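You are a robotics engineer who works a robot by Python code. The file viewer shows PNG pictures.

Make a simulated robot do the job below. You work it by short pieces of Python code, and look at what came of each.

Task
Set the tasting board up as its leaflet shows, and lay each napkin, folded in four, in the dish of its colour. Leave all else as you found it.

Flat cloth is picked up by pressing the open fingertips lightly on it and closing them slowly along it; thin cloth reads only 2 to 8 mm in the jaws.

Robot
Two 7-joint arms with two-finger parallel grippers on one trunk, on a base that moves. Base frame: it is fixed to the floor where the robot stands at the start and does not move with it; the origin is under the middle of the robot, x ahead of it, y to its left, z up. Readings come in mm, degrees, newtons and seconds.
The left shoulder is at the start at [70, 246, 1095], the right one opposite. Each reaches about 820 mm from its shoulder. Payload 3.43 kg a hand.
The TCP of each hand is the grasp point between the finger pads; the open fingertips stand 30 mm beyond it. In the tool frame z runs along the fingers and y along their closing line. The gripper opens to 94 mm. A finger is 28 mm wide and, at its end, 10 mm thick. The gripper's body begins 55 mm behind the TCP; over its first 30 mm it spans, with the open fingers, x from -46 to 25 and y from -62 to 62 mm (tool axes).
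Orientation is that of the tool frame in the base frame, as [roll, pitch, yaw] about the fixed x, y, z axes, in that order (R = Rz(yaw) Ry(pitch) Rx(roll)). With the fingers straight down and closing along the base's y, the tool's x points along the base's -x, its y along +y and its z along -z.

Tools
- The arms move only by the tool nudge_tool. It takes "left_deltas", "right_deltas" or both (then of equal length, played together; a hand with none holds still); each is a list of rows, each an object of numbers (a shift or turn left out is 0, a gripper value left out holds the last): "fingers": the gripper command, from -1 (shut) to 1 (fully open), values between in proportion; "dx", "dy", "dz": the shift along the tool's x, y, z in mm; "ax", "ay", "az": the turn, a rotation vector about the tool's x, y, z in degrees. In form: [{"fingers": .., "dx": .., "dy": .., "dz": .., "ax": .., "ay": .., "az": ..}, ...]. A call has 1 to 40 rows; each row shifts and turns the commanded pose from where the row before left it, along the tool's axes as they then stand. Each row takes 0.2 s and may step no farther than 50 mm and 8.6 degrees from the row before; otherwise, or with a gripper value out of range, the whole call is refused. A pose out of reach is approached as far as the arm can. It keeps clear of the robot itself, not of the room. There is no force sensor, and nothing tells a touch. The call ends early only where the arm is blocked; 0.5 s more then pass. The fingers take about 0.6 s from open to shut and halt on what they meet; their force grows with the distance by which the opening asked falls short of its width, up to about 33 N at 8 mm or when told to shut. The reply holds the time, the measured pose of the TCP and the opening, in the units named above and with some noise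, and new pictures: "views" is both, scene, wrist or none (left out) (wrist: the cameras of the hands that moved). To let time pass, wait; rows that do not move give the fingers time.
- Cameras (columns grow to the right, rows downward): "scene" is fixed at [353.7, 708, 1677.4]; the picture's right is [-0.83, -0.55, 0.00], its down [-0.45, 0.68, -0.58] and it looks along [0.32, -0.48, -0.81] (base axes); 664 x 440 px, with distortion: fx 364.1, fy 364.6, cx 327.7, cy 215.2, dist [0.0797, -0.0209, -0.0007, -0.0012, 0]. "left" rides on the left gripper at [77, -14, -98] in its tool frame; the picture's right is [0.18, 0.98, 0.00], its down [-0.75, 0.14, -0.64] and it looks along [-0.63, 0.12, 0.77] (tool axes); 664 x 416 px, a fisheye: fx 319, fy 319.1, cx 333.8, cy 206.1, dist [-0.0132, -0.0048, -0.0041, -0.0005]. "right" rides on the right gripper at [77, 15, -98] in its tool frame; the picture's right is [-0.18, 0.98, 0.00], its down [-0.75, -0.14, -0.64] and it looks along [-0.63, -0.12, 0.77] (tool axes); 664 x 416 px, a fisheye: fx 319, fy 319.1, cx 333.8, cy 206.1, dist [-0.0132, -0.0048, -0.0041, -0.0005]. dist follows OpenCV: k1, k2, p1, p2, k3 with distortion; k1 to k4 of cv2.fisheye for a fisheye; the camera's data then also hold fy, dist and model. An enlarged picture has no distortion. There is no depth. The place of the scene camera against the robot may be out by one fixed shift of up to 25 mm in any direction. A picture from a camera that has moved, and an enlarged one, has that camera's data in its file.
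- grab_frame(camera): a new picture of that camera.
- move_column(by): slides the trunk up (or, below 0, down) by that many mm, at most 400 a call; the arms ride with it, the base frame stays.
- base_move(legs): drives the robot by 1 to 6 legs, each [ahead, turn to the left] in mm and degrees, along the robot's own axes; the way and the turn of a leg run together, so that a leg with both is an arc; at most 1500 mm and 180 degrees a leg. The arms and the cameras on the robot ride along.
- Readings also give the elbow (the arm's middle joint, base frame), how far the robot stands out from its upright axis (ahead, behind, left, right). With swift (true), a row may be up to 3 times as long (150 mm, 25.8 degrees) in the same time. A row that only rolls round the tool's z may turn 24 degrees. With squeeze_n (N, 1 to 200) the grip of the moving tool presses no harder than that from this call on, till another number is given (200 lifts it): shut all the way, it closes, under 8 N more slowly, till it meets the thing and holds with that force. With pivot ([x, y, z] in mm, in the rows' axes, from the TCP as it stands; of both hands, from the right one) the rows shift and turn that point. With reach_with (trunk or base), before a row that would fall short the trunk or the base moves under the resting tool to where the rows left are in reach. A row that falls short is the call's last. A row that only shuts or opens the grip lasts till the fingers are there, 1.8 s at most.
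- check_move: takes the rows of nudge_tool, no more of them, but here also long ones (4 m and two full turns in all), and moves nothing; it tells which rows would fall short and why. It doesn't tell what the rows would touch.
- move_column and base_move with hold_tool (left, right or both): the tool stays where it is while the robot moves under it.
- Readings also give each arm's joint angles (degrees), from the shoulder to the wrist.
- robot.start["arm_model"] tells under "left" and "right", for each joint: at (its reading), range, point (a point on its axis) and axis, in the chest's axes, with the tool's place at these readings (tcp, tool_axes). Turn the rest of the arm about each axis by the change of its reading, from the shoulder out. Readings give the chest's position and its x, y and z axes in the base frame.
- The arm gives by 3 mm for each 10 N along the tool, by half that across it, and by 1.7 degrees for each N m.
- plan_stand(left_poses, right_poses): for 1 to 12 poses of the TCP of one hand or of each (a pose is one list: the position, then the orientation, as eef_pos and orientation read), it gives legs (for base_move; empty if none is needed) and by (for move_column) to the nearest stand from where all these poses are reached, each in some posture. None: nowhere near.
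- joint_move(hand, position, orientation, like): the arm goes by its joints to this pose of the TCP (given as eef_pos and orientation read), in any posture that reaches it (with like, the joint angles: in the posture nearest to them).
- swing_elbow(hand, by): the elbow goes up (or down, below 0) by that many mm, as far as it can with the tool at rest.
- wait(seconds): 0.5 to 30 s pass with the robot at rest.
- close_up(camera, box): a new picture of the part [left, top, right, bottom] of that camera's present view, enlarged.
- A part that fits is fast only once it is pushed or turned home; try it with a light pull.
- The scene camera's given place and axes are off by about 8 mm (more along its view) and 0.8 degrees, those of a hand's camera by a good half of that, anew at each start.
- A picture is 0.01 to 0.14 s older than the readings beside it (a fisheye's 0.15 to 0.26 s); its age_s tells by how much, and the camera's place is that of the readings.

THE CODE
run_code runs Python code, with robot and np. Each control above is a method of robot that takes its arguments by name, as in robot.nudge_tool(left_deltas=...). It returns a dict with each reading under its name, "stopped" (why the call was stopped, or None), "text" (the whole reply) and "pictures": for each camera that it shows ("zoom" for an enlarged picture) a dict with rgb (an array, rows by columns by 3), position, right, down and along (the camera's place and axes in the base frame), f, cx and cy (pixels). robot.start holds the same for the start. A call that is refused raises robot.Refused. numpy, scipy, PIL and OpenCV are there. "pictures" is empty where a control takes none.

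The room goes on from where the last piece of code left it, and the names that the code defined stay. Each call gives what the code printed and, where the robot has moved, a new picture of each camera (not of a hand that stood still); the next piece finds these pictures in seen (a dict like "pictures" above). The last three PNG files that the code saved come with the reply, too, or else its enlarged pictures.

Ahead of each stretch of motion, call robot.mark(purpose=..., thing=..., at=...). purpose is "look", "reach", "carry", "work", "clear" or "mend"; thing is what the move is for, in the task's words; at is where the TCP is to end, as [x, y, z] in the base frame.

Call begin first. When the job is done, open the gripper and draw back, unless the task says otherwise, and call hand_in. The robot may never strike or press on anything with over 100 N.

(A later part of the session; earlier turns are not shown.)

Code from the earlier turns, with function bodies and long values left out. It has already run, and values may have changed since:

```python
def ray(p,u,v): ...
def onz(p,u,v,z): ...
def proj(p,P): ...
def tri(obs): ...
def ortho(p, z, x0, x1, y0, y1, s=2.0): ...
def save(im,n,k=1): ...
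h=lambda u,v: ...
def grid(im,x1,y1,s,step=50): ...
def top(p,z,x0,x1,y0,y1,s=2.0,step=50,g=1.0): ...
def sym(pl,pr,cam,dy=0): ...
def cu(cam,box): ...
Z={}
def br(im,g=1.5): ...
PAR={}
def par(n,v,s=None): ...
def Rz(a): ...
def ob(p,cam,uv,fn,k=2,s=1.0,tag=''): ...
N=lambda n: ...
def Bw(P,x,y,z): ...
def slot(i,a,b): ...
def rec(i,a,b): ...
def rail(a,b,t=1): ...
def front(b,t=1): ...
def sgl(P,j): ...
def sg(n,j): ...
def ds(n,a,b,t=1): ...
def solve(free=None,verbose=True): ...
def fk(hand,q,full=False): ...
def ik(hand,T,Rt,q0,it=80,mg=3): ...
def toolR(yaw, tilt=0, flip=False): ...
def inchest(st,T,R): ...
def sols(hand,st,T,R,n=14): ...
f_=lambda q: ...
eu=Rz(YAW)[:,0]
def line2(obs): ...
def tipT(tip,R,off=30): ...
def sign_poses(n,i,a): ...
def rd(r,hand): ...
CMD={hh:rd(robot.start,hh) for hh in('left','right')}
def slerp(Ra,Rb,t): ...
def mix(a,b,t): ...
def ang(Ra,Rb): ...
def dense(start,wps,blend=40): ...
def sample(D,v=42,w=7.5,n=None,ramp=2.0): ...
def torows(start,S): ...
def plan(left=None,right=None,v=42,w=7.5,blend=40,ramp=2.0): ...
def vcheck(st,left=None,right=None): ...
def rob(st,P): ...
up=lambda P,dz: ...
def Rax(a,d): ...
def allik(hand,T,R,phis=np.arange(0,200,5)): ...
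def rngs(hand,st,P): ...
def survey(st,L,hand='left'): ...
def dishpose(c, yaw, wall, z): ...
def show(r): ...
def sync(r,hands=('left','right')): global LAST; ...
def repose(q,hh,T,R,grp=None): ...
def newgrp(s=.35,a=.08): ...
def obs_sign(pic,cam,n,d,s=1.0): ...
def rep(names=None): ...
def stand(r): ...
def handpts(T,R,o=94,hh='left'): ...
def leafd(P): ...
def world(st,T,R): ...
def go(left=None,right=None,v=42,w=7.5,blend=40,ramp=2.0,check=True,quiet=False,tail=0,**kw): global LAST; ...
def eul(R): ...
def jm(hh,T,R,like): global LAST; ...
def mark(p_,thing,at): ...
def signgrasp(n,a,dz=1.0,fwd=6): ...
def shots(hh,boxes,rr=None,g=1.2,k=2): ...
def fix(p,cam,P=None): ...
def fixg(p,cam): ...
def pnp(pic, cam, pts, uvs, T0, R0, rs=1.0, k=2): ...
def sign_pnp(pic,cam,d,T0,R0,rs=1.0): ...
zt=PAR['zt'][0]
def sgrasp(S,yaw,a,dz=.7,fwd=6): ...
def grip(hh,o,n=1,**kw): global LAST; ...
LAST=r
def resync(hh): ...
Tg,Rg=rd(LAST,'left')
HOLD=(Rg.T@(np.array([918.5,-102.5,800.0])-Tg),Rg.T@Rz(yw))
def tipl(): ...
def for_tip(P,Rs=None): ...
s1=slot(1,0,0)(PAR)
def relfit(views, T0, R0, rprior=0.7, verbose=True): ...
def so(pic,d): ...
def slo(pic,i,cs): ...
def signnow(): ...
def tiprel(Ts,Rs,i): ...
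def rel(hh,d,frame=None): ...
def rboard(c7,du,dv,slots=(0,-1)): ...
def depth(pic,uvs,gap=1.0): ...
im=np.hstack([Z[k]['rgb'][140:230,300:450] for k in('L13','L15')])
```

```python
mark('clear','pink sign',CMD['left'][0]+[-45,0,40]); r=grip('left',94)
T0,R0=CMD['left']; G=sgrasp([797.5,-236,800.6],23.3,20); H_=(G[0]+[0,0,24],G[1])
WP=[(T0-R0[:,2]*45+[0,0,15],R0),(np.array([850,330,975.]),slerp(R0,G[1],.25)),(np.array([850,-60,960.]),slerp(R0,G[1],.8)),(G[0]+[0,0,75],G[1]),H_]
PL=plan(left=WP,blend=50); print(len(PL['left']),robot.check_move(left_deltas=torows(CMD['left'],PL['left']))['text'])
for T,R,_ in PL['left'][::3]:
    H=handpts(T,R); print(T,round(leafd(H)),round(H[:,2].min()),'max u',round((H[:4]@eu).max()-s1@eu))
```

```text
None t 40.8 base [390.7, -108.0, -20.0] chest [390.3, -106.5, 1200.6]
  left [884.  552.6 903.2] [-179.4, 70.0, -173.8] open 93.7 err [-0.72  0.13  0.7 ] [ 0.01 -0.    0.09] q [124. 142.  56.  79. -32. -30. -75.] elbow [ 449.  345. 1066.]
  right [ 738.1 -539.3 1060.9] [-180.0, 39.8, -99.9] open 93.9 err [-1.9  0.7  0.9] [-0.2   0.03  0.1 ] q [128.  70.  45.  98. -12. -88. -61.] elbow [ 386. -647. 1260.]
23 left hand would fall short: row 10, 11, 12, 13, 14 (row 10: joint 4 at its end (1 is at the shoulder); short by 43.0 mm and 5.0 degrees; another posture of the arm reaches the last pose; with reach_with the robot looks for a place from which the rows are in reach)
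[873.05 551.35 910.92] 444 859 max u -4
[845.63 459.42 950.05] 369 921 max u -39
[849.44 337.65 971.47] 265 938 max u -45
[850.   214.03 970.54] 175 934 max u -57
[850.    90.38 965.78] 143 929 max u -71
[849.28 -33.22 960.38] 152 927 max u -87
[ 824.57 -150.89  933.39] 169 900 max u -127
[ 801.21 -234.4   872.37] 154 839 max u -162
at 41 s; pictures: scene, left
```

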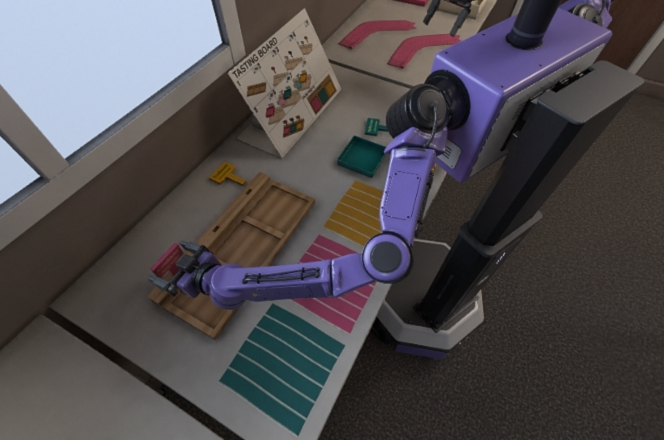

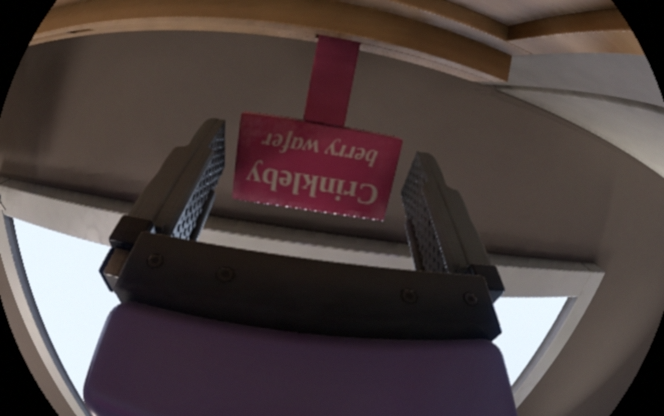

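```python
def tob(P): return (np.atleast_2d(P)-np.r_[PAR['B'][:2],zt])@Rz(PAR['B'][2])
def signd(P,slots):
    B=tob(P); m=1e9
    for i in slots:
        q=np.abs(B-[0,i*PAR['bd'][0],96.5])-[4.5,40,21.5]; m=min(m,np.linalg.norm(np.maximum(q,0),axis=1).min())
    return m
def fingerpts(T,R,o): return T+np.array([[a,b*(o/2+t),z] for a in(-14,0,14) for b in(-1,1) for t in(0,12) for z in(30,15,0,-25,-50)],float)@R.T
def report(WP,slots=(),hh='left',step=3,**kw):
    PL=plan(**{hh:WP},**kw); print(len(PL[hh]),robot.check_move(**{hh+'_deltas':torows(CMD[hh],PL[hh])})['text'])
    for T,R,o in PL[hh][::step]:
        H=np.vstack([handpts(T,R,o,hh),fingerpts(T,R,o)]); print('  ',np.round(T),'leaf',round(leafd(H)),'low',round(H[:,2].min()),'signs',round(signd(H,slots),1) if slots else '')
WP=[(T0-R0[:,2]*55+[0,0,10],R0),(np.array([880,330,965.]),slerp(R0,G[1],.35)),(np.array([900,60,950.]),slerp(R0,G[1],.7)),(G[0]+[0,0,75],G[1]),H_]
report(WP,[1],blend=35,step=1)
```

```text
23 every row is in reach
   [872. 551. 910.] leaf 442 low 858 signs 4.4
   [843. 543. 927.] leaf 442 low 877 signs 32.8
   [843. 504. 938.] leaf 407 low 902 signs 40.1
   [851. 463. 944.] leaf 368 low 915 signs 38.1
   [860. 423. 951.] leaf 329 low 919 signs 44.1
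   [869. 382. 957.] leaf 290 low 923 signs 74.4
   [877. 341. 962.] leaf 251 low 927 signs 112.1
   [882. 300. 963.] leaf 213 low 927 signs 152.0
   [885. 258. 961.] leaf 177 low 924 signs 192.9
   [888. 217. 959.] leaf 143 low 922 signs 234.3
   [891. 175. 956.] leaf 115 low 920 signs 276.1
   [895. 133. 954.] leaf 98 low 918 signs 318.1
   [898.  91. 952.] leaf 95 low 916 signs 359.6
   [895.  50. 948.] leaf 99 low 914 signs 397.3
   [883.  10. 943.] leaf 110 low 910 signs 433.8
   [870. -29. 938.] leaf 122 low 905 signs 470.5
   [857. -69. 932.] leaf 135 low 899 signs 507.9
   [ 844. -108.  927.] leaf 147 low 893 signs 545.7
   [ 830. -147.  921.] leaf 157 low 888 signs 584.0
   [ 817. -187.  916.] leaf 164 low 882 signs 621.0
   [ 804. -225.  905.] leaf 168 low 872 signs 654.6
   [ 801. -234.  873.] leaf 154 low 840 signs 660.1
   [ 801. -234.  858.] leaf 147 low 825 signs 659.1
at 41 s; pictures: scene
```

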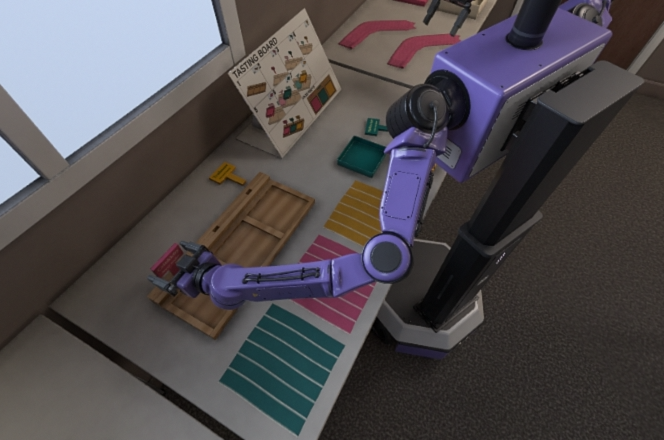

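```python
mark('reach','teal sign',G[0]); r=go(left=WP,blend=35,ramp=3,tail=2)
shots('left',{'L16':[200,0,450,230]})
```

```text
26 rows
None t 46.5 base [390.7, -107.9, -20.0] chest [390.3, -107.1, 1200.2]
  left [ 800.5 -235.   857.2] [179.9, -19.8, -156.8] open 93.7 err [-0.71 -0.6  -0.74] [ 0.17 -0.15 -0.13] q [  48.   24.  114.   93.   36.  110. -112.] elbow [ 772.  116. 1024.]
  right [ 738.1 -539.8 1060.6] [-180.0, 40.0, -100.0] open 93.9 err [-1.9  0.2  0.6] [-0. -0.  0.] q [128.  70.  45.  98. -12. -88. -61.] elbow [ 386. -647. 1260.]
left given cam offset [ 76.58 -12.59 -98.29]
at 47 s; pictures: scene, left, L16.png
```

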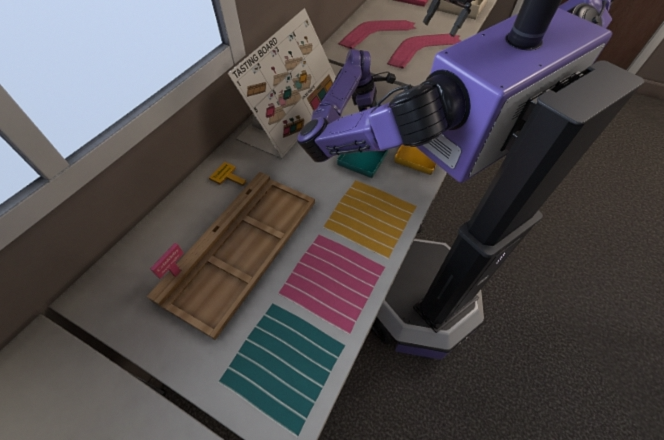

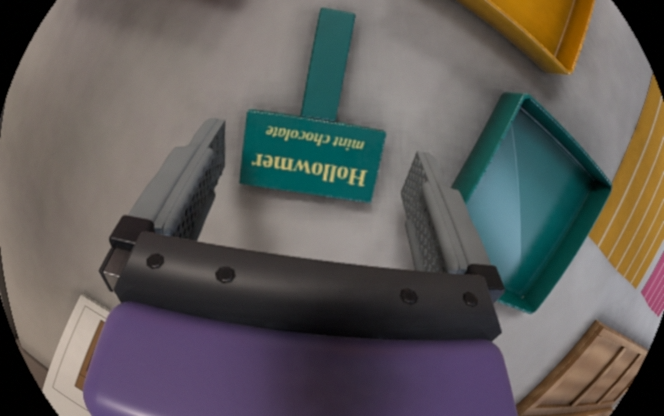

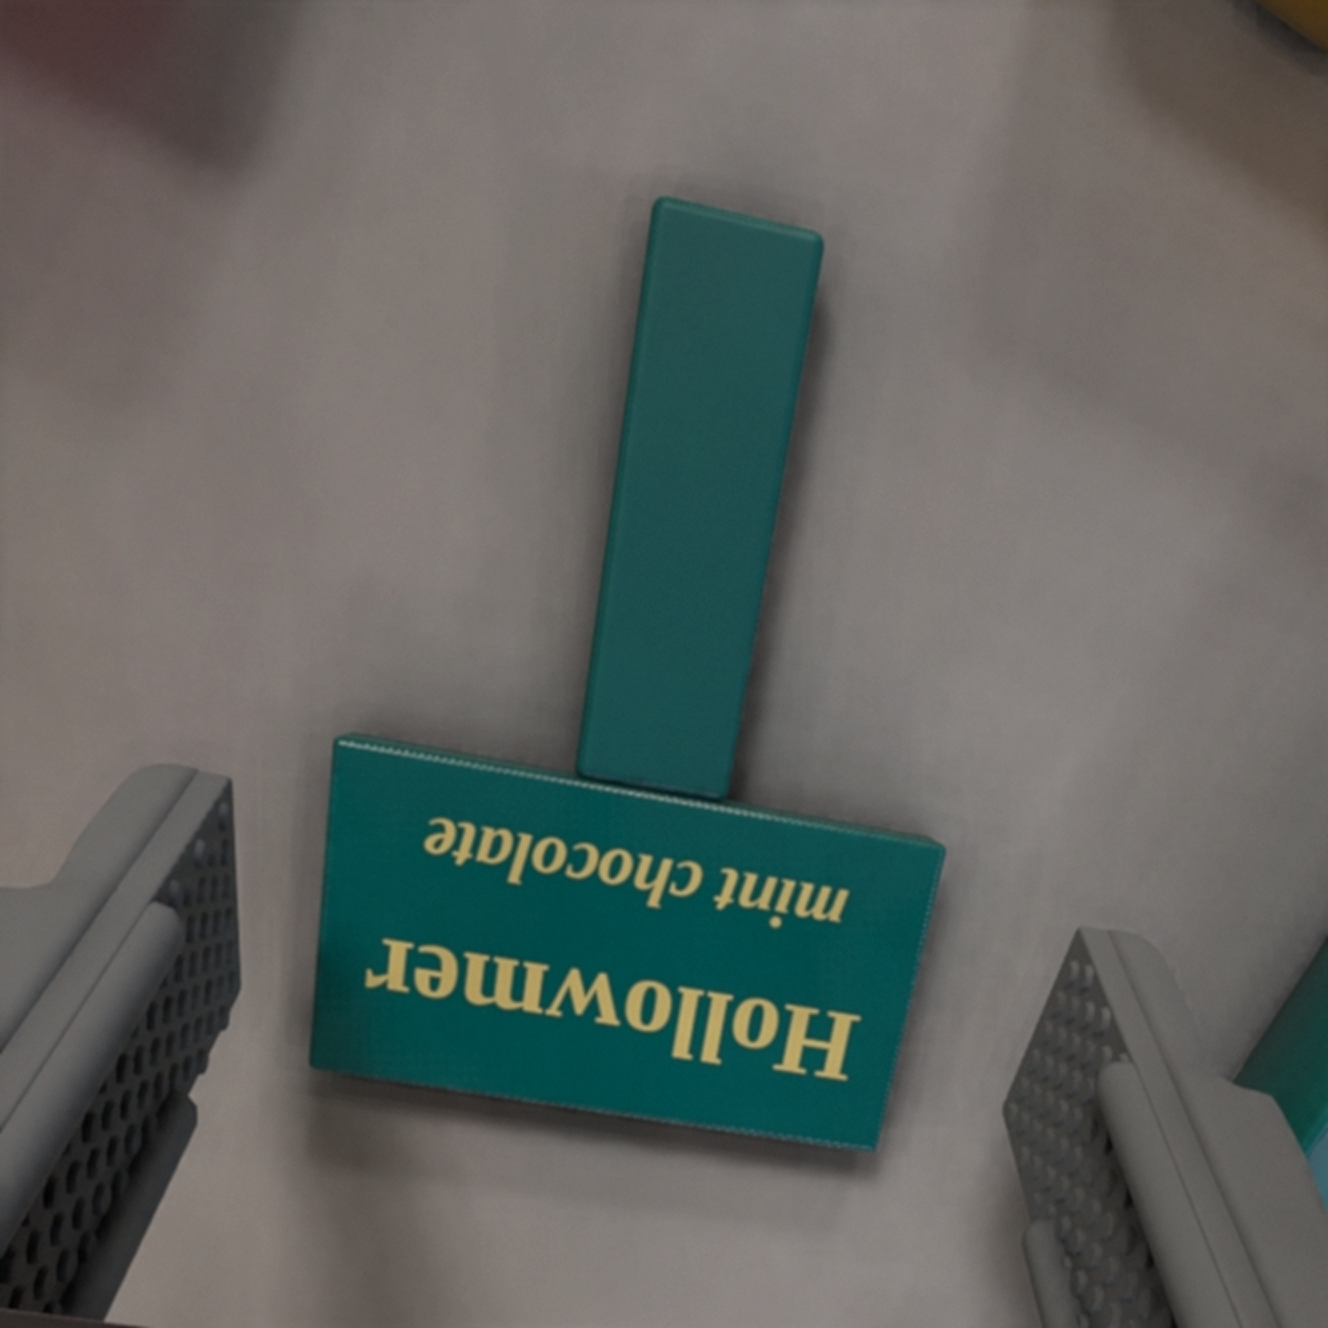

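```python
def take_sign(pic,d,S0_,yaw0,a=20,name='sign'):
    global HOLD
    o=sign_pnp(pic,'left',d,S0_,Rz(yaw0)); T,R=rd(LAST,'left'); print(o[0],o[2],o[3],'in tool',R.T@(o[0]-T))
    yw=yaw0+o[2][2]; S=np.r_[o[0][:2],(o[0][2]+800)/2]; G=sgrasp(S,yw,a,dz=1.0); e=(T-CMD['left'][0])*.5
    print('move',G[0]-T); mark('reach',name,G[0])
    r=go(left=[(G[0]-e+[0,0,15],G[1]),(G[0]-e,G[1])],v=7,blend=3,tail=1)
    assert rd(r,'left')[0][2]-G[0][2]<2.5,'high'
    r=grip('left',0); Tg,Rg=rd(r,'left'); p_=Rg.T@(S-Tg); p_[1]=0; HOLD=(p_,Rax([0,1,0],0)@(toolR(0,-a).T)); print(HOLD[0])
    return S,yw
S_,yw=take_sign(Z['L16'],{0:(875,1152),1:(308,1067),2:(333,739),3:(947,847),5:(653,194),6:(826,234)},[797,-236,800],23.3,name='teal sign')
shots('left',{'L17':[200,0,450,230]})
```

```text
[ 797.39 -239.33  798.11] [-0.14  0.07  0.02] 1.4593730280535055 in tool [-15.72  -2.86  57.13]
move [  0.61  -2.73 -24.51]
7 rows
None t 48.1 base [390.7, -107.9, -20.0] chest [390.4, -106.9, 1200.2]
  left [ 802.4 -236.6  832.6] [179.9, -19.8, -156.8] open 93.7 err [ 0.94  0.83 -0.46] [ 0.17 -0.15 -0.16] q [  47.   22.  113.   89.   36.  107. -113.] elbow [ 768.  112. 1020.]
  right [ 738.1 -539.6 1060.7] [179.9, 39.9, -99.8] open 93.9 err [-1.9  0.4  0.7] [-0.09  0.09  0.26] q [128.  70.  45.  98. -12. -88. -61.] elbow [ 386. -647. 1260.]
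None t 49.1 base [390.7, -107.9, -20.0] chest [390.3, -106.8, 1200.2]
  left [ 802.5 -236.8  832.5] [179.9, -19.8, -156.8] open 78.7 err [ 1.04  0.63 -0.56] [ 0.17 -0.15 -0.16] q [  47.   22.  113.   89.   36.  107. -113.] elbow [ 769.  109. 1016.]
  right [ 738.  -539.6 1060.7] [179.9, 39.9, -99.8] open 93.9 err [-2.   0.4  0.7] [-0.09  0.09  0.26] q [128.  70.  45.  98. -12. -88. -61.] elbow [ 386. -647. 1260.]
[-5.97  0.   33.39]
left given cam offset [ 77.82 -16.86 -98.92]
at 49 s; pictures: scene, left, L17.png
```

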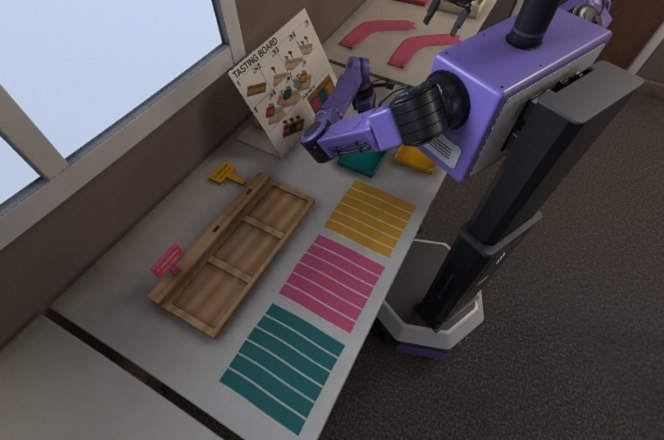

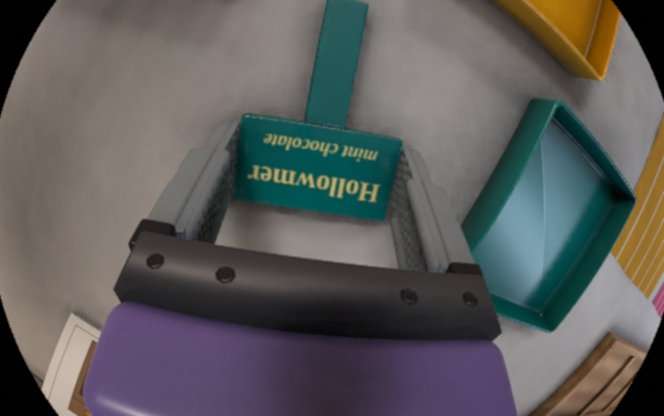

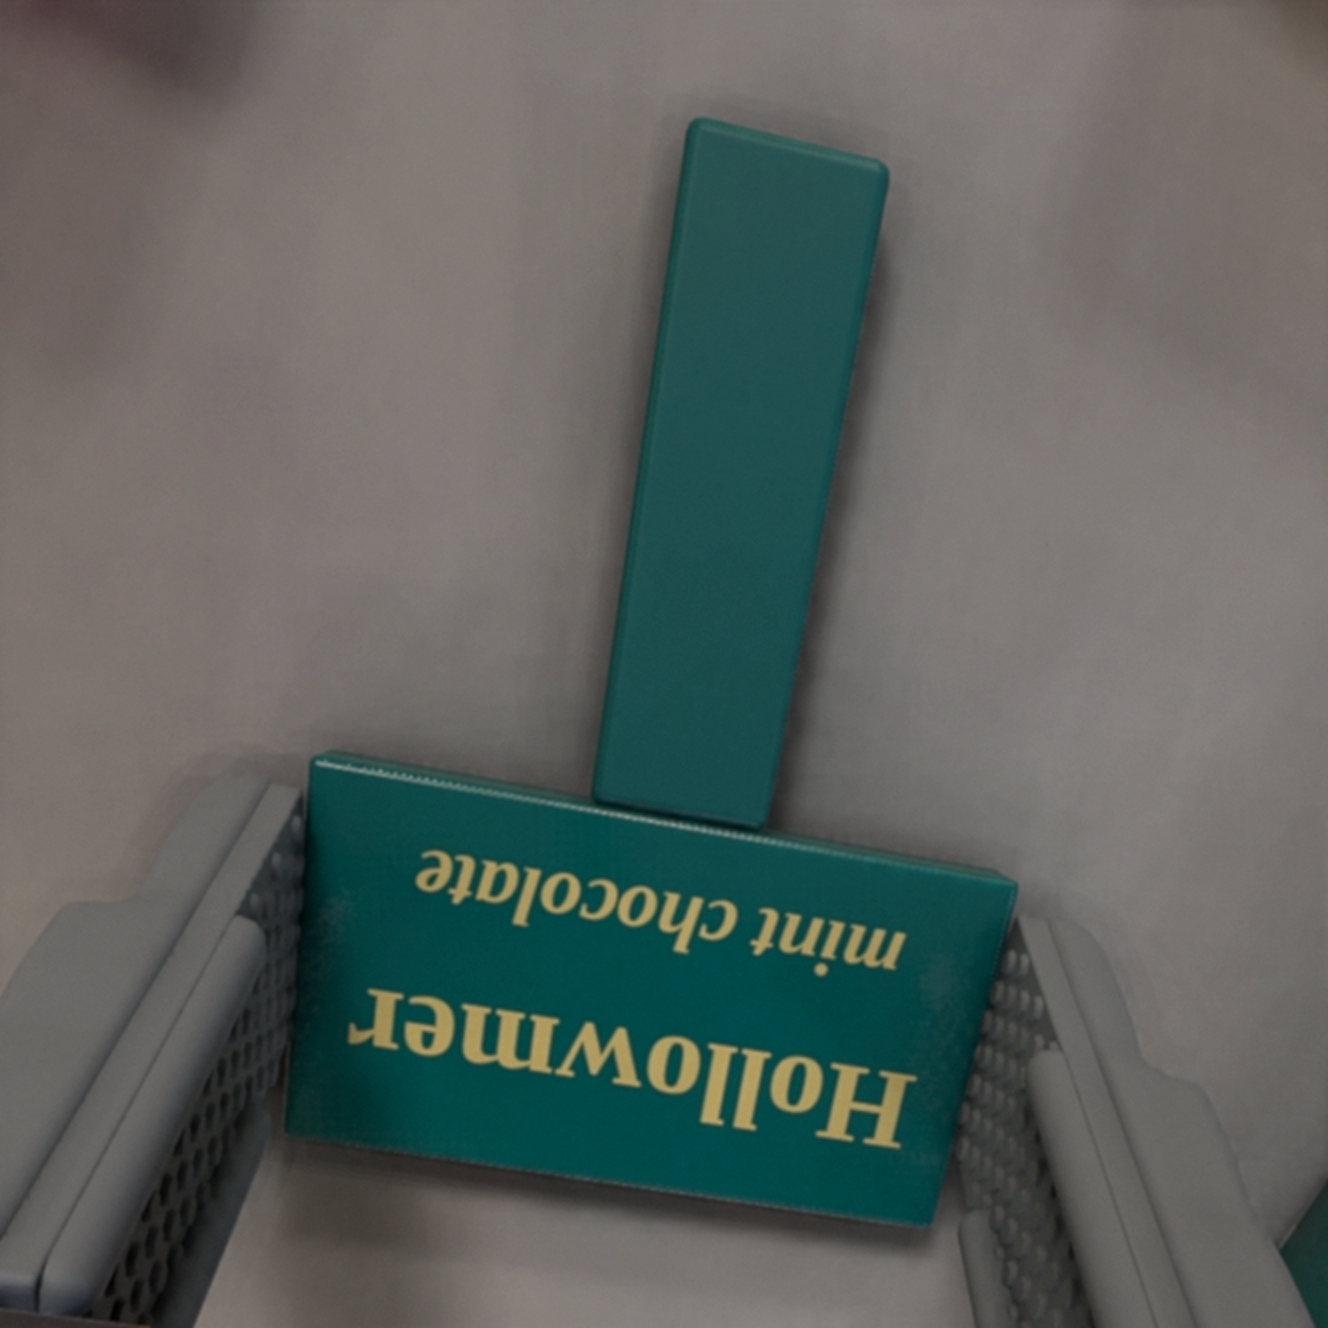

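```python
HOLDP=(np.array([-6.46,-0.57,32.87]),Rg.T@Rz(-4.3)); HOLDP=(HOLDP[0],toolR(0,-20).T)
HOLD=(HOLDP[0]+[-.3,0,.1],HOLDP[1]); Rb=Rz(PAR['B'][2])
s0=slot(0,0,0)(PAR); A=for_tip(s0+Rb@[1.5,2.0,8]); T0,R0=CMD['left']
WP=[(T0+[0,0,75],R0),(np.array([900,40,955.]),slerp(R0,A[1],.35)),(np.array([900,270,975.]),slerp(R0,A[1],.75)),(A[0]+[0,0,40],A[1]),A]
report(WP,[1],blend=45,ramp=3,step=2)
for T,R,_ in plan(left=WP,blend=45,ramp=3)['left'][::3]: print(np.round(T+R@(HOLD[0]+HOLD[1]@tipl())),end='')
```

```text
21 every row is in reach
   [ 801. -237.  843.] leaf 139 low 810 signs 661.2
   [ 805. -227.  900.] leaf 165 low 867 signs 656.8
   [ 831. -155.  922.] leaf 159 low 890 signs 591.9
   [858. -79. 935.] leaf 145 low 904 signs 519.4
   [885.  -3. 948.] leaf 120 low 916 signs 449.0
   [900.  76. 958.] leaf 104 low 925 signs 378.5
   [900. 158. 965.] leaf 136 low 932 signs 308.8
   [900. 239. 972.] leaf 198 low 940 signs 243.4
   [899. 321. 974.] leaf 269 low 945 signs 170.7
   [898. 396. 962.] leaf 322 low 913 signs 104.0
   [898. 401. 931.] leaf 319 low 879 signs 95.9
[ 719. -274.  814.][ 737. -227.  879.][ 787. -108.  880.][838.  13. 882.][866. 144. 878.][896. 275. 879.][925. 398. 872.]
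at 49 s; pictures: scene
```

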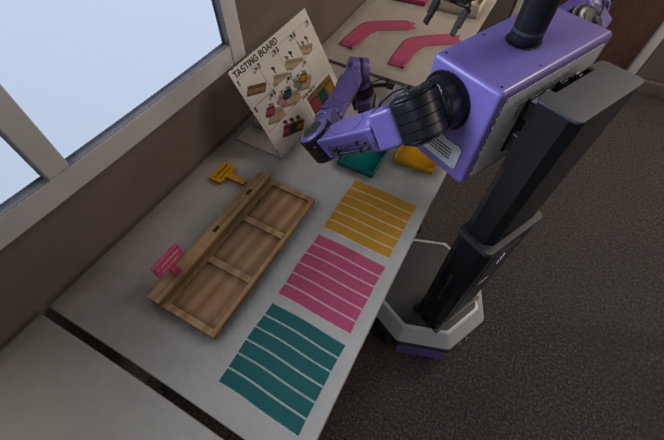

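```python
mark('carry','teal sign',A[0]-[0,0,30]); r=go(left=WP,blend=45,ramp=3,tail=2)
shots('left',{'L18':[270,0,450,30]},g=1.6); shots('right',{'R18':[335,170,395,230]},g=1.6); tiprel(*signnow(),0)
```

```text
23 rows
None t 54.1 base [390.7, -107.9, -20.0] chest [390.5, -106.6, 1200.8]
  left [897.5 400.  931.7] [179.6, 70.0, -175.0] open 78.7 err [-0.28 -1.42  0.45] [ 0.14  0.01 -0.17] q [105. 143.  51. 114. -32.   5. -83.] elbow [ 409.  352. 1126.]
  right [ 738.2 -539.4 1060.7] [179.9, 39.9, -99.8] open 93.9 err [-1.8  0.6  0.7] [-0.09  0.09  0.26] q [128.  70.  45.  98. -12. -88. -61.] elbow [ 386. -647. 1260.]
left given cam offset [ 76.87 -14.93 -98.46]
right given cam offset [ 77.53  13.82 -96.35]
tip-slot (ahead,left,up) [1.08 0.74 8.45] lean [ 0.14 -0.   -0.17]
at 54 s; pictures: scene, left, L18.png, R18.png
```

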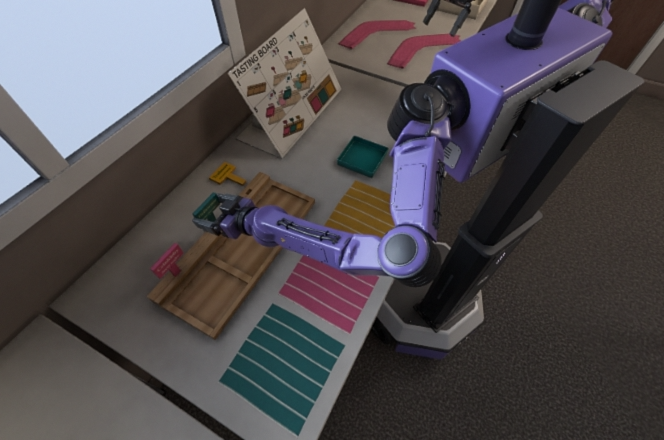

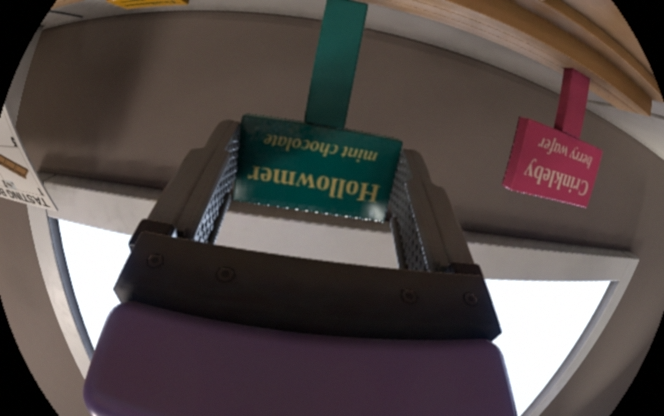

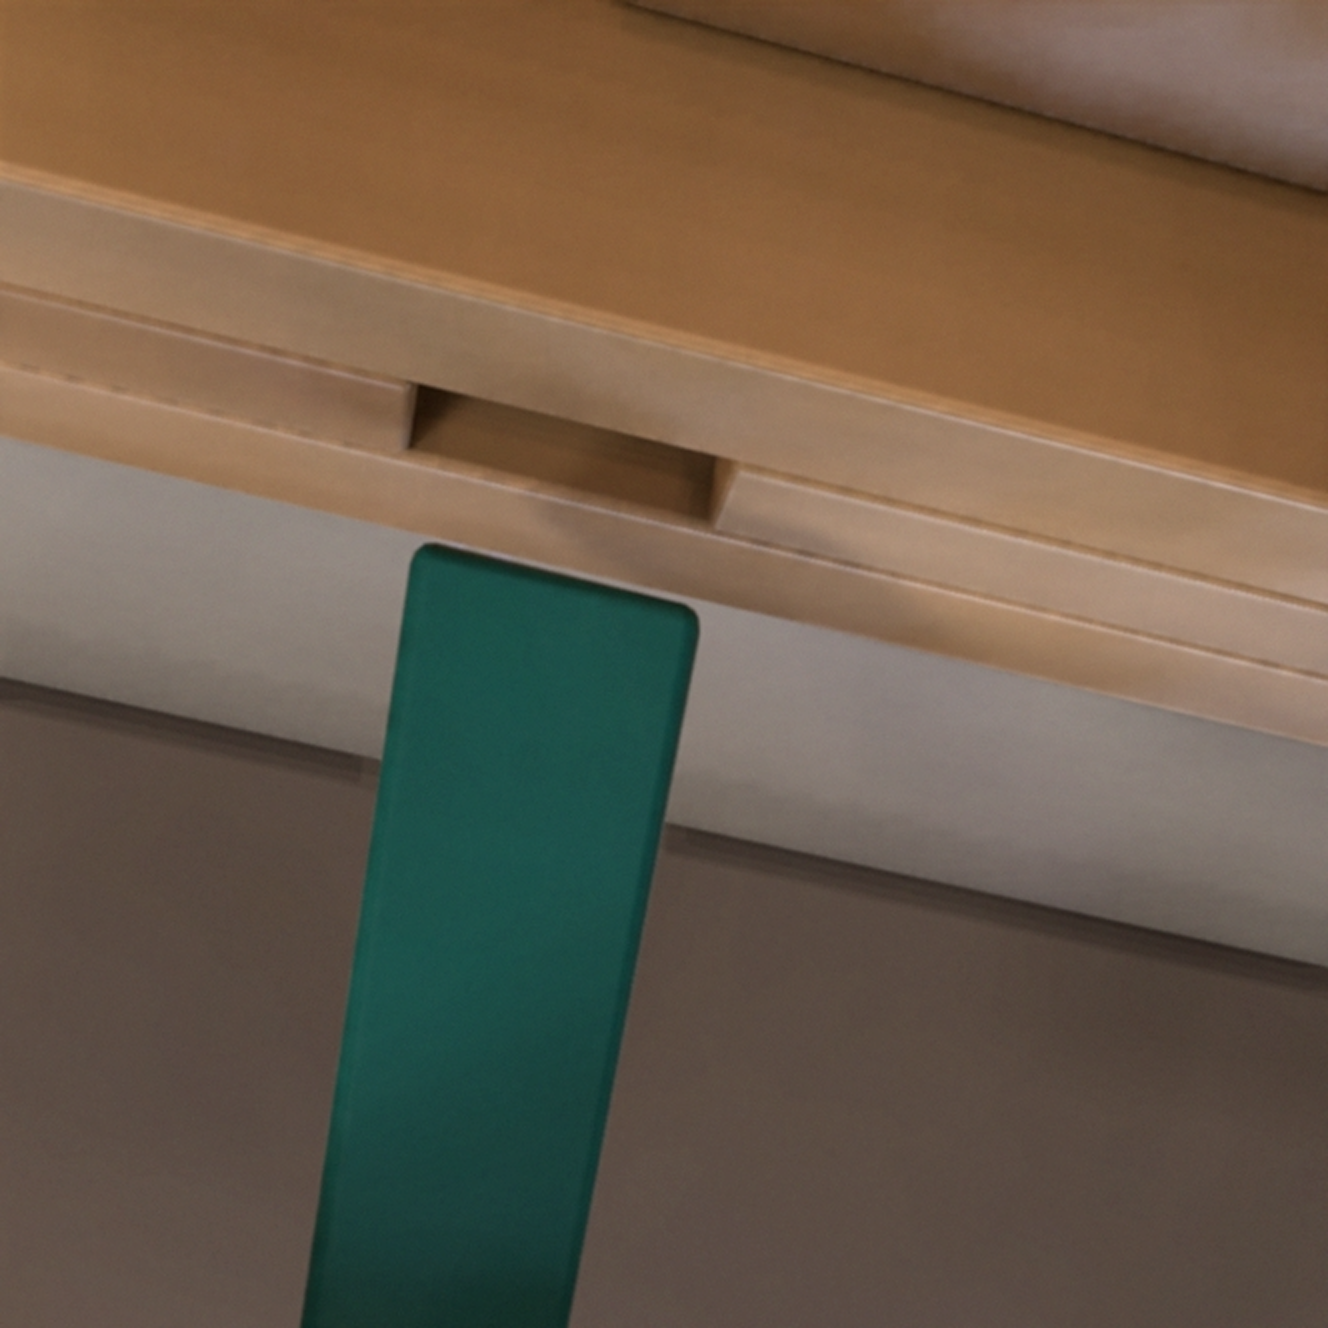

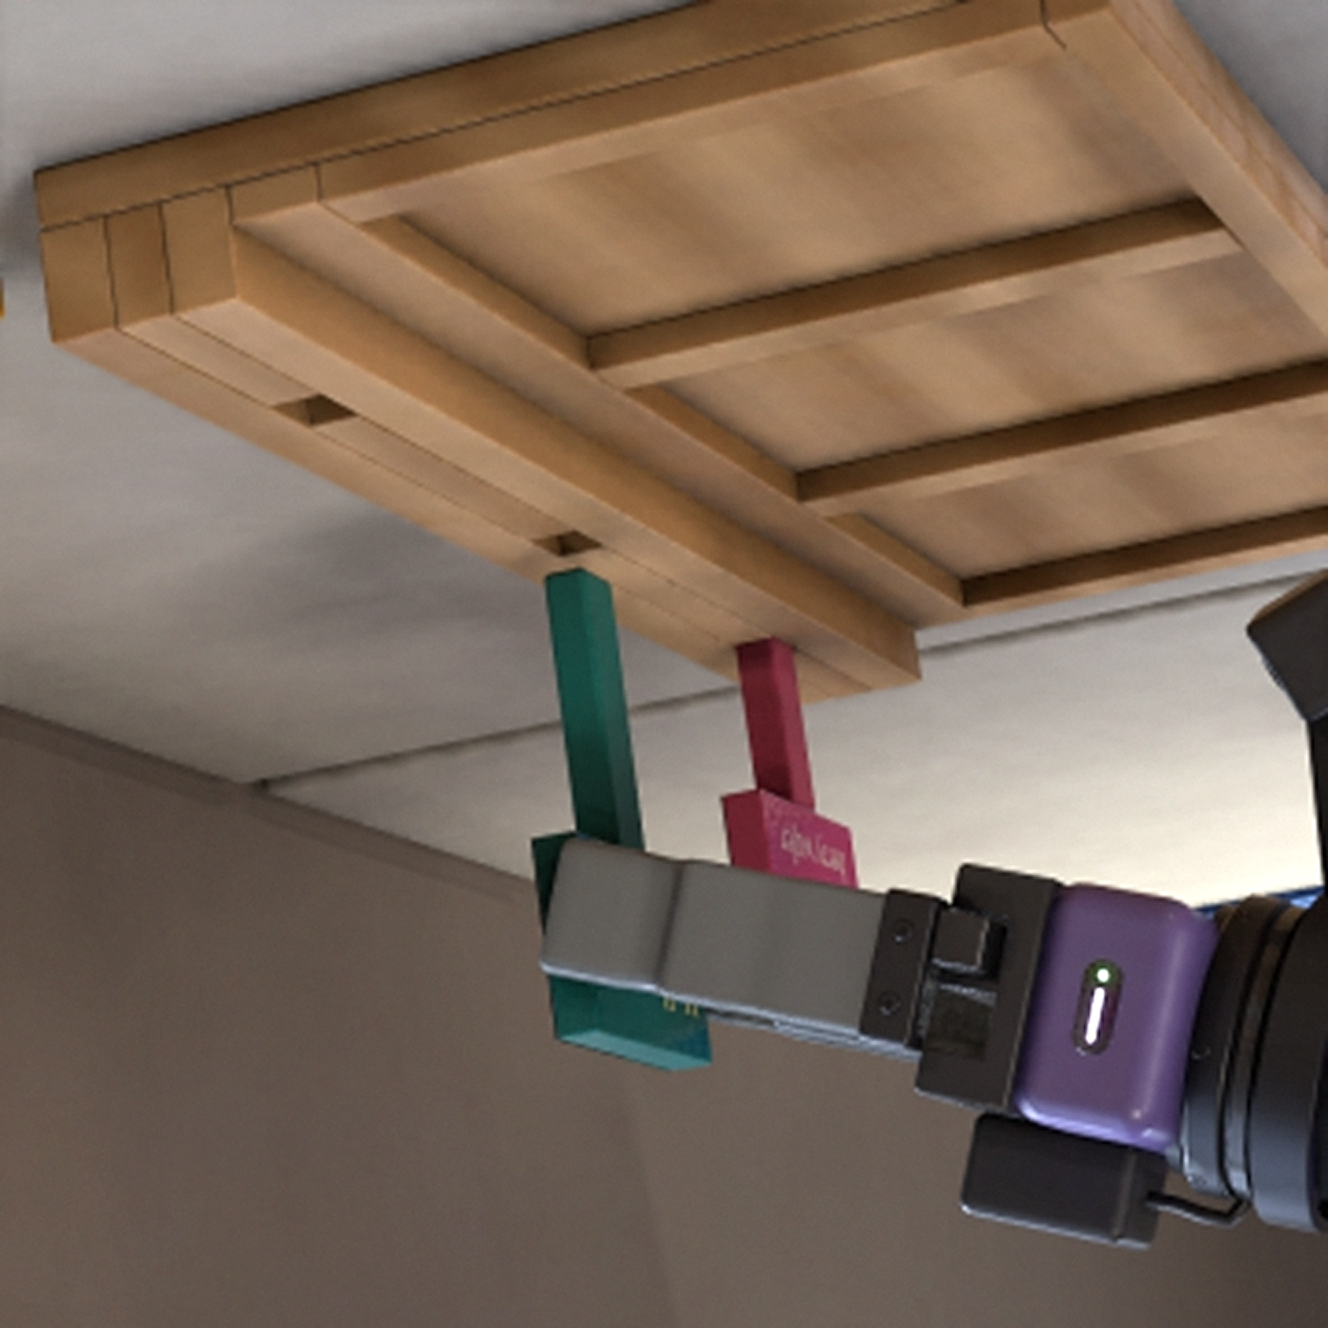

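```python
b,c7=Z['L18'],Z['R18']
V=[('left',slo(b,0,[(405,451),(414,381),(740,461),(715,531)]),so(b,{5:(415,538),6:(704,608)})),
 ('right',rboard(c7,-1,-1),so(c7,{8:(544,575),5:(582,567),6:(610,582),11:(556,1039),0:(712,1062),9:(530,840)}))]
d,a_=tiprel(*relfit(V,*signnow()),0)
```

```text
rms 0.8527023153157897 max 3.230363556614975 turn [-0.03  0.72  0.88] cams [[ 1.09 -0.16 -1.45 -0.12  0.22 -0.1 ]
 [-0.06  1.45 -0.19 -0.1  -0.03 -0.14]]
tip-slot (ahead,left,up) [-1.19  0.46  8.11] lean [0.17 0.72 0.71]
at 54 s; pictures: none, as the robot has not moved
```

```python
def insert(d,name,key):
    e0=rd(LAST,'left')[0][2]-CMD['left'][0][2]; mark('work',name,rel('left',[-d[0],-d[1],-d[2]-22])[0])
    r=go(left=[rel('left',[-d[0],-d[1],-(d[2]-3)]),rel('left',[-d[0],-d[1],-d[2]-5])],v=3,blend=1,tail=1)
    e=rd(r,'left')[0][2]-CMD['left'][0][2]-e0; print('lag',e)
    assert e<2.5,'blocked at the mouth'
    r=go(left=[rel('left',[0,0,-17-6.5])],v=6,tail=2)
    shots('left',{key+'a':[200,0,450,230]},g=1.6)
insert(d,'teal sign','L19')
```

```text
8 rows
None t 55.8 base [390.7, -107.9, -20.0] chest [390.2, -106.7, 1200.8]
  left [898.6 400.3 920.2] [-179.9, 70.0, -174.4] open 78.7 err [-0.41 -0.77  2.06] [-0.03 -0.   -0.04] q [108. 144.  49. 112. -34.   4. -83.] elbow [ 414.  349. 1115.]
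  right [ 738.  -539.5 1060.7] [179.9, 39.9, -99.8] open 93.9 err [-2.   0.5  0.7] [-0.09  0.09  0.26] q [128.  70.  45.  98. -12. -88. -61.] elbow [ 386. -647. 1260.]
lag 1.6137514801604311
8 rows
None t 57.5 base [390.7, -107.9, -20.0] chest [389.3, -108.6, 1201.0]
  left [897.5 400.9 902.6] [178.9, 70.8, -175.4] open 78.7 err [-1.51 -0.17  7.96] [ 0.44 -0.76  0.09] q [114. 146.  46. 109. -36.   2. -85.] elbow [ 414.  341. 1089.]
  right [ 736.  -539.7 1058.8] [-179.9, 40.0, -99.8] open 93.9 err [-4.   0.3 -1.2] [-0.01 -0.08  0.14] q [128.  70.  45.  98. -12. -88. -61.] elbow [ 386. -647. 1260.]
left given cam offset [ 77.7  -14.83 -99.07]
at 58 s; pictures: scene, left, L19a.png
```

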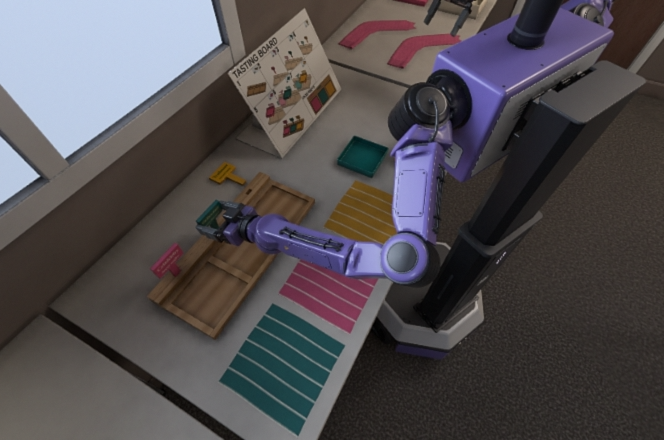

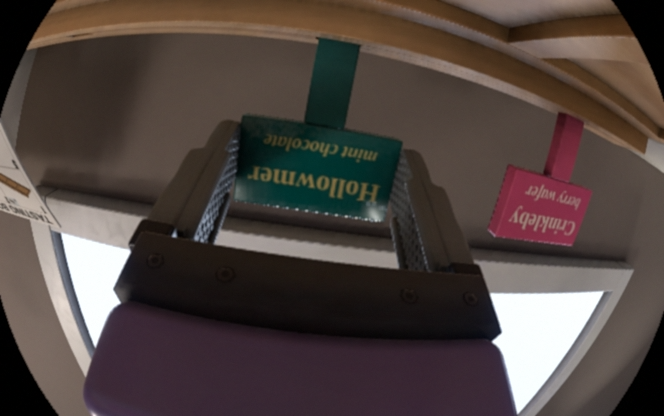

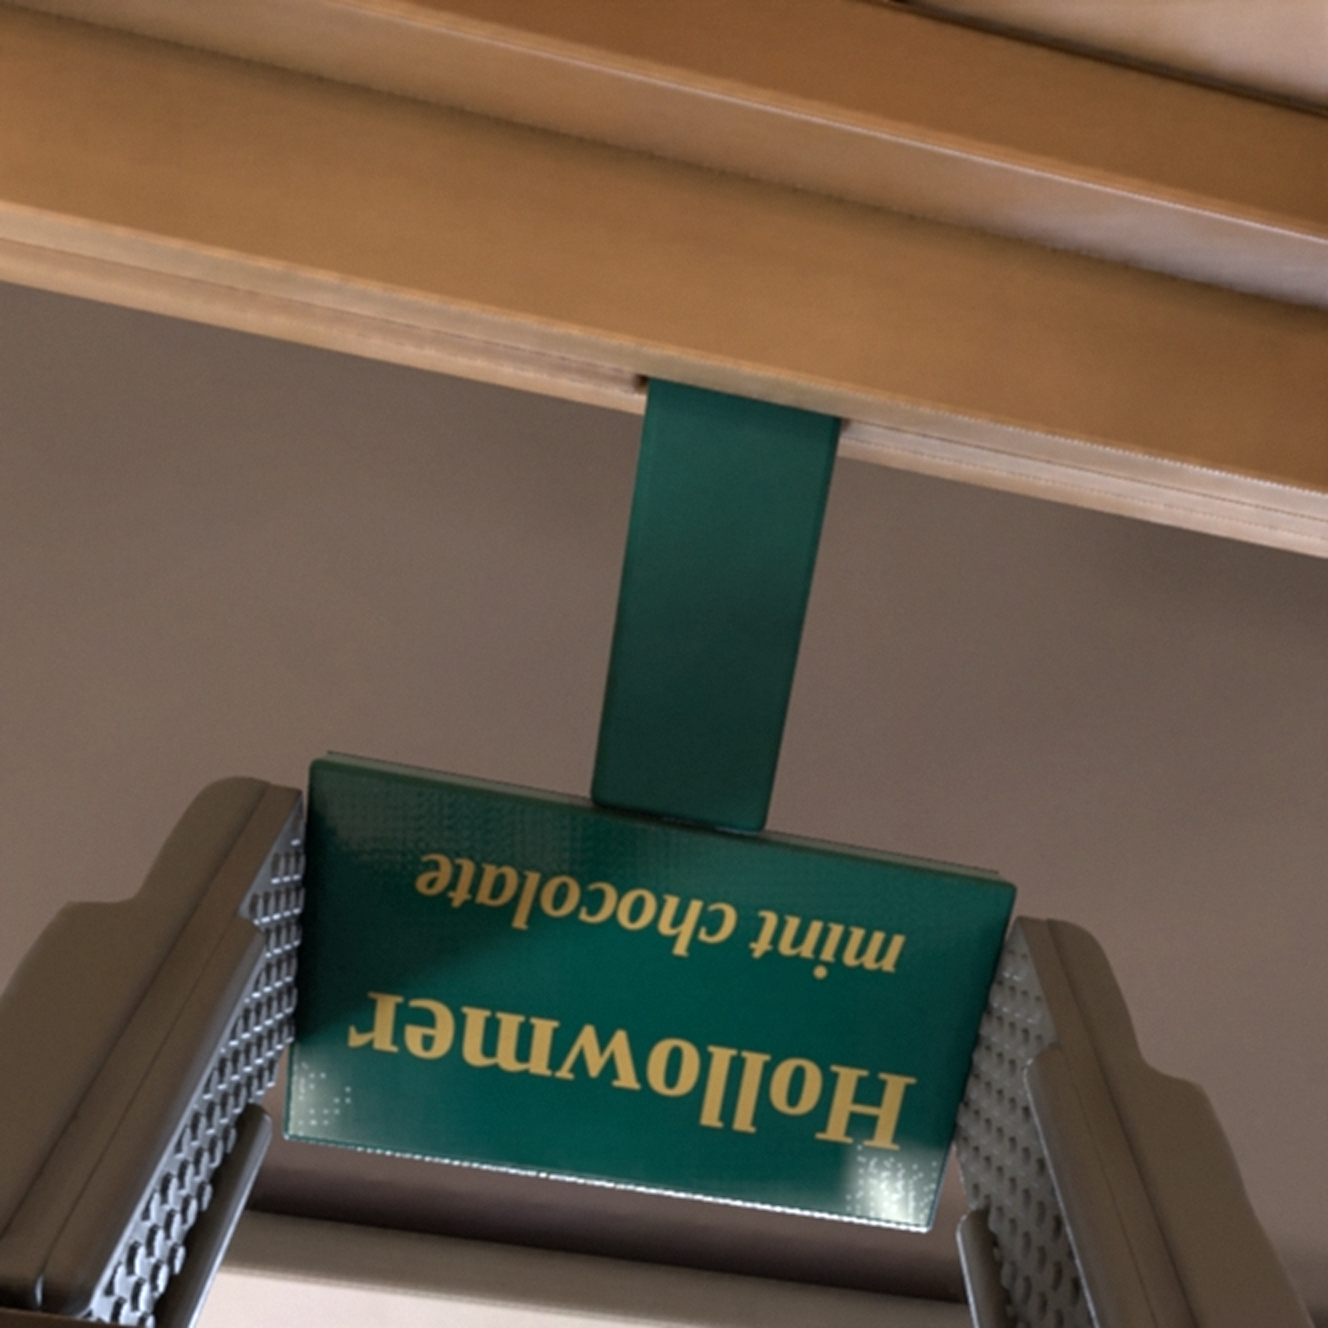

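```python
r=go(left=[rel('left',[0,0,7.3])],v=4,tail=2); print(CMD['left'][0])
shots('left',{'L19b':[200,0,450,230]},g=1.6)
im=np.hstack([Z[k]['rgb'][140:230,300:450] for k in('L19a','L19b')]); save(br(im,2),'cmp.png',4)
```

```text
6 rows
None t 58.8 base [390.7, -107.9, -20.0] chest [390.4, -106.5, 1201.0]
  left [900.1 400.8 902.1] [-179.8, 70.0, -174.5] open 78.7 err [ 1.09 -0.27  0.16] [-0.07 -0.01 -0.23] q [112. 145.  46. 110. -35.   3. -84.] elbow [ 414.  340. 1097.]
  right [ 738.4 -538.5 1059.8] [179.9, 39.9, -99.9] open 93.9 err [-1.6  1.5 -0.2] [-0.09  0.09  0.16] q [128.  70.  45.  98. -12. -88. -61.] elbow [ 386. -647. 1260.]
[899.01 401.07 901.94]
left given cam offset [  77.71  -14.45 -101.19]
at 59 s; pictures: scene, L19b.png, cmp.png
```

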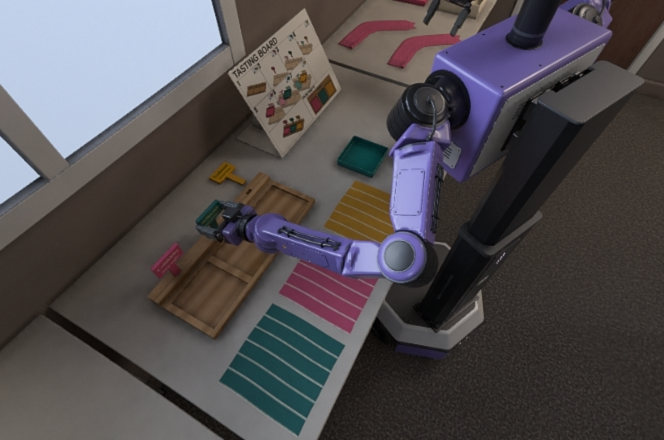

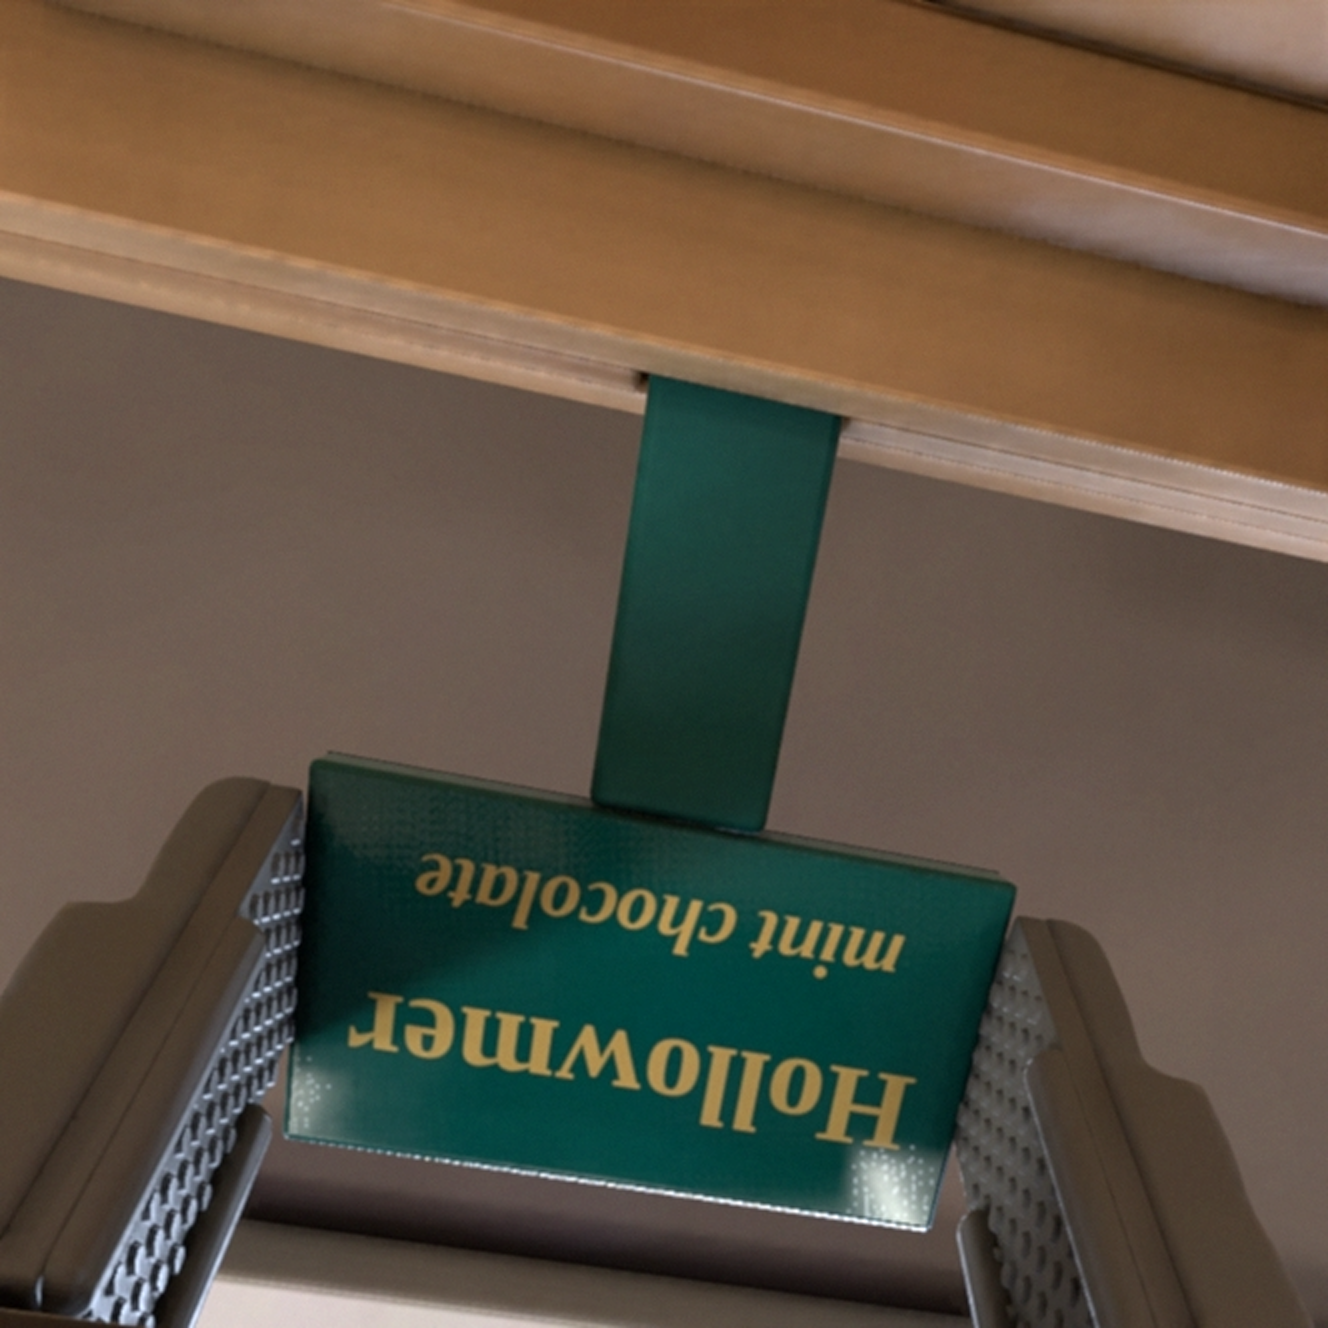

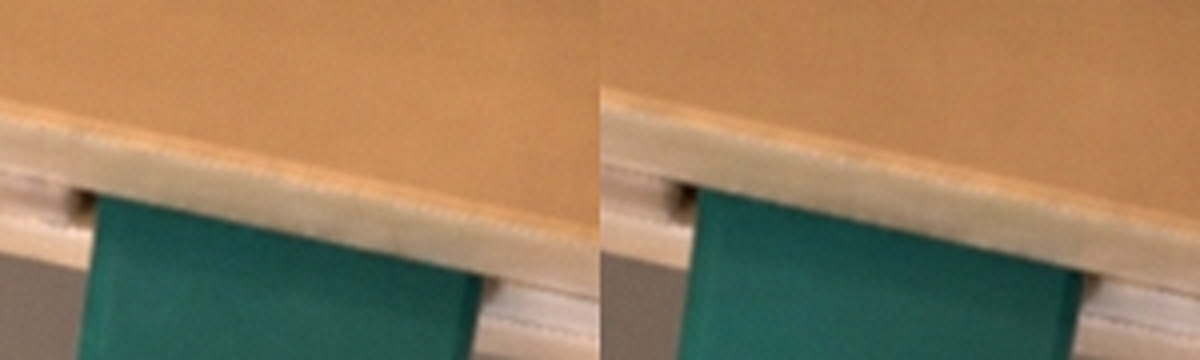

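```python
mark('clear','teal sign',CMD['left'][0]+[-50,0,30]); r=grip('left',94)
T0,R0=CMD['left']; G=sgrasp([1079.5,226.5,800],5.6,-10,dz=1,fwd=-10); H_=(G[0]+[0,0,24],G[1])
WP=[(T0-R0[:,2]*55+[0,0,10],R0),(np.array([900,265,945.]),slerp(R0,G[1],.5)),(G[0]+[-15,0,75],G[1]),H_]
report(WP,[0,1],blend=35,ramp=3,step=1)
print('max u',max((handpts(T,R)@eu).max() for T,R,_ in plan(left=WP,blend=35,ramp=3)['left']))
```

```text
None t 59.4 base [390.7, -107.9, -20.0] chest [390.5, -106.3, 1201.1]
  left [900.2 401.  902.1] [-179.9, 70.0, -174.5] open 93.7 err [ 1.19 -0.07  0.16] [-0.03 -0.   -0.14] q [112. 145.  46. 110. -35.   3. -84.] elbow [ 415.  344. 1097.]
  right [ 738.6 -538.3 1059.8] [179.9, 39.9, -99.9] open 93.9 err [-1.4  1.7 -0.2] [-0.09  0.09  0.16] q [128.  70.  45.  98. -12. -88. -61.] elbow [ 386. -647. 1260.]
13 every row is in reach
   [891. 400. 907.] leaf 291 low 855 signs 4.9
   [870. 398. 918.] leaf 297 low 866 signs 18.4
   [857. 375. 933.] leaf 283 low 893 signs 36.0
   [869. 342. 937.] leaf 250 low 909 signs 28.3
   [882. 310. 940.] leaf 217 low 910 signs 20.7
   [897. 280. 943.] leaf 184 low 911 signs 23.3
   [924. 260. 939.] leaf 154 low 907 signs 41.8
   [963. 250. 931.] leaf 131 low 898 signs 56.0
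   [1002.  241.  922.] leaf 116 low 889 signs 79.5
   [1041.  231.  912.] leaf 101 low 879 signs 104.9
   [1067.  226.  888.] leaf 92 low 856 signs 123.1
   [1074.  226.  866.] leaf 93 low 834 signs 127.0
   [1077.  226.  857.] leaf 93 low 825 signs 129.2
max u 1129.5298991401921
at 60 s; pictures: scene, left
```

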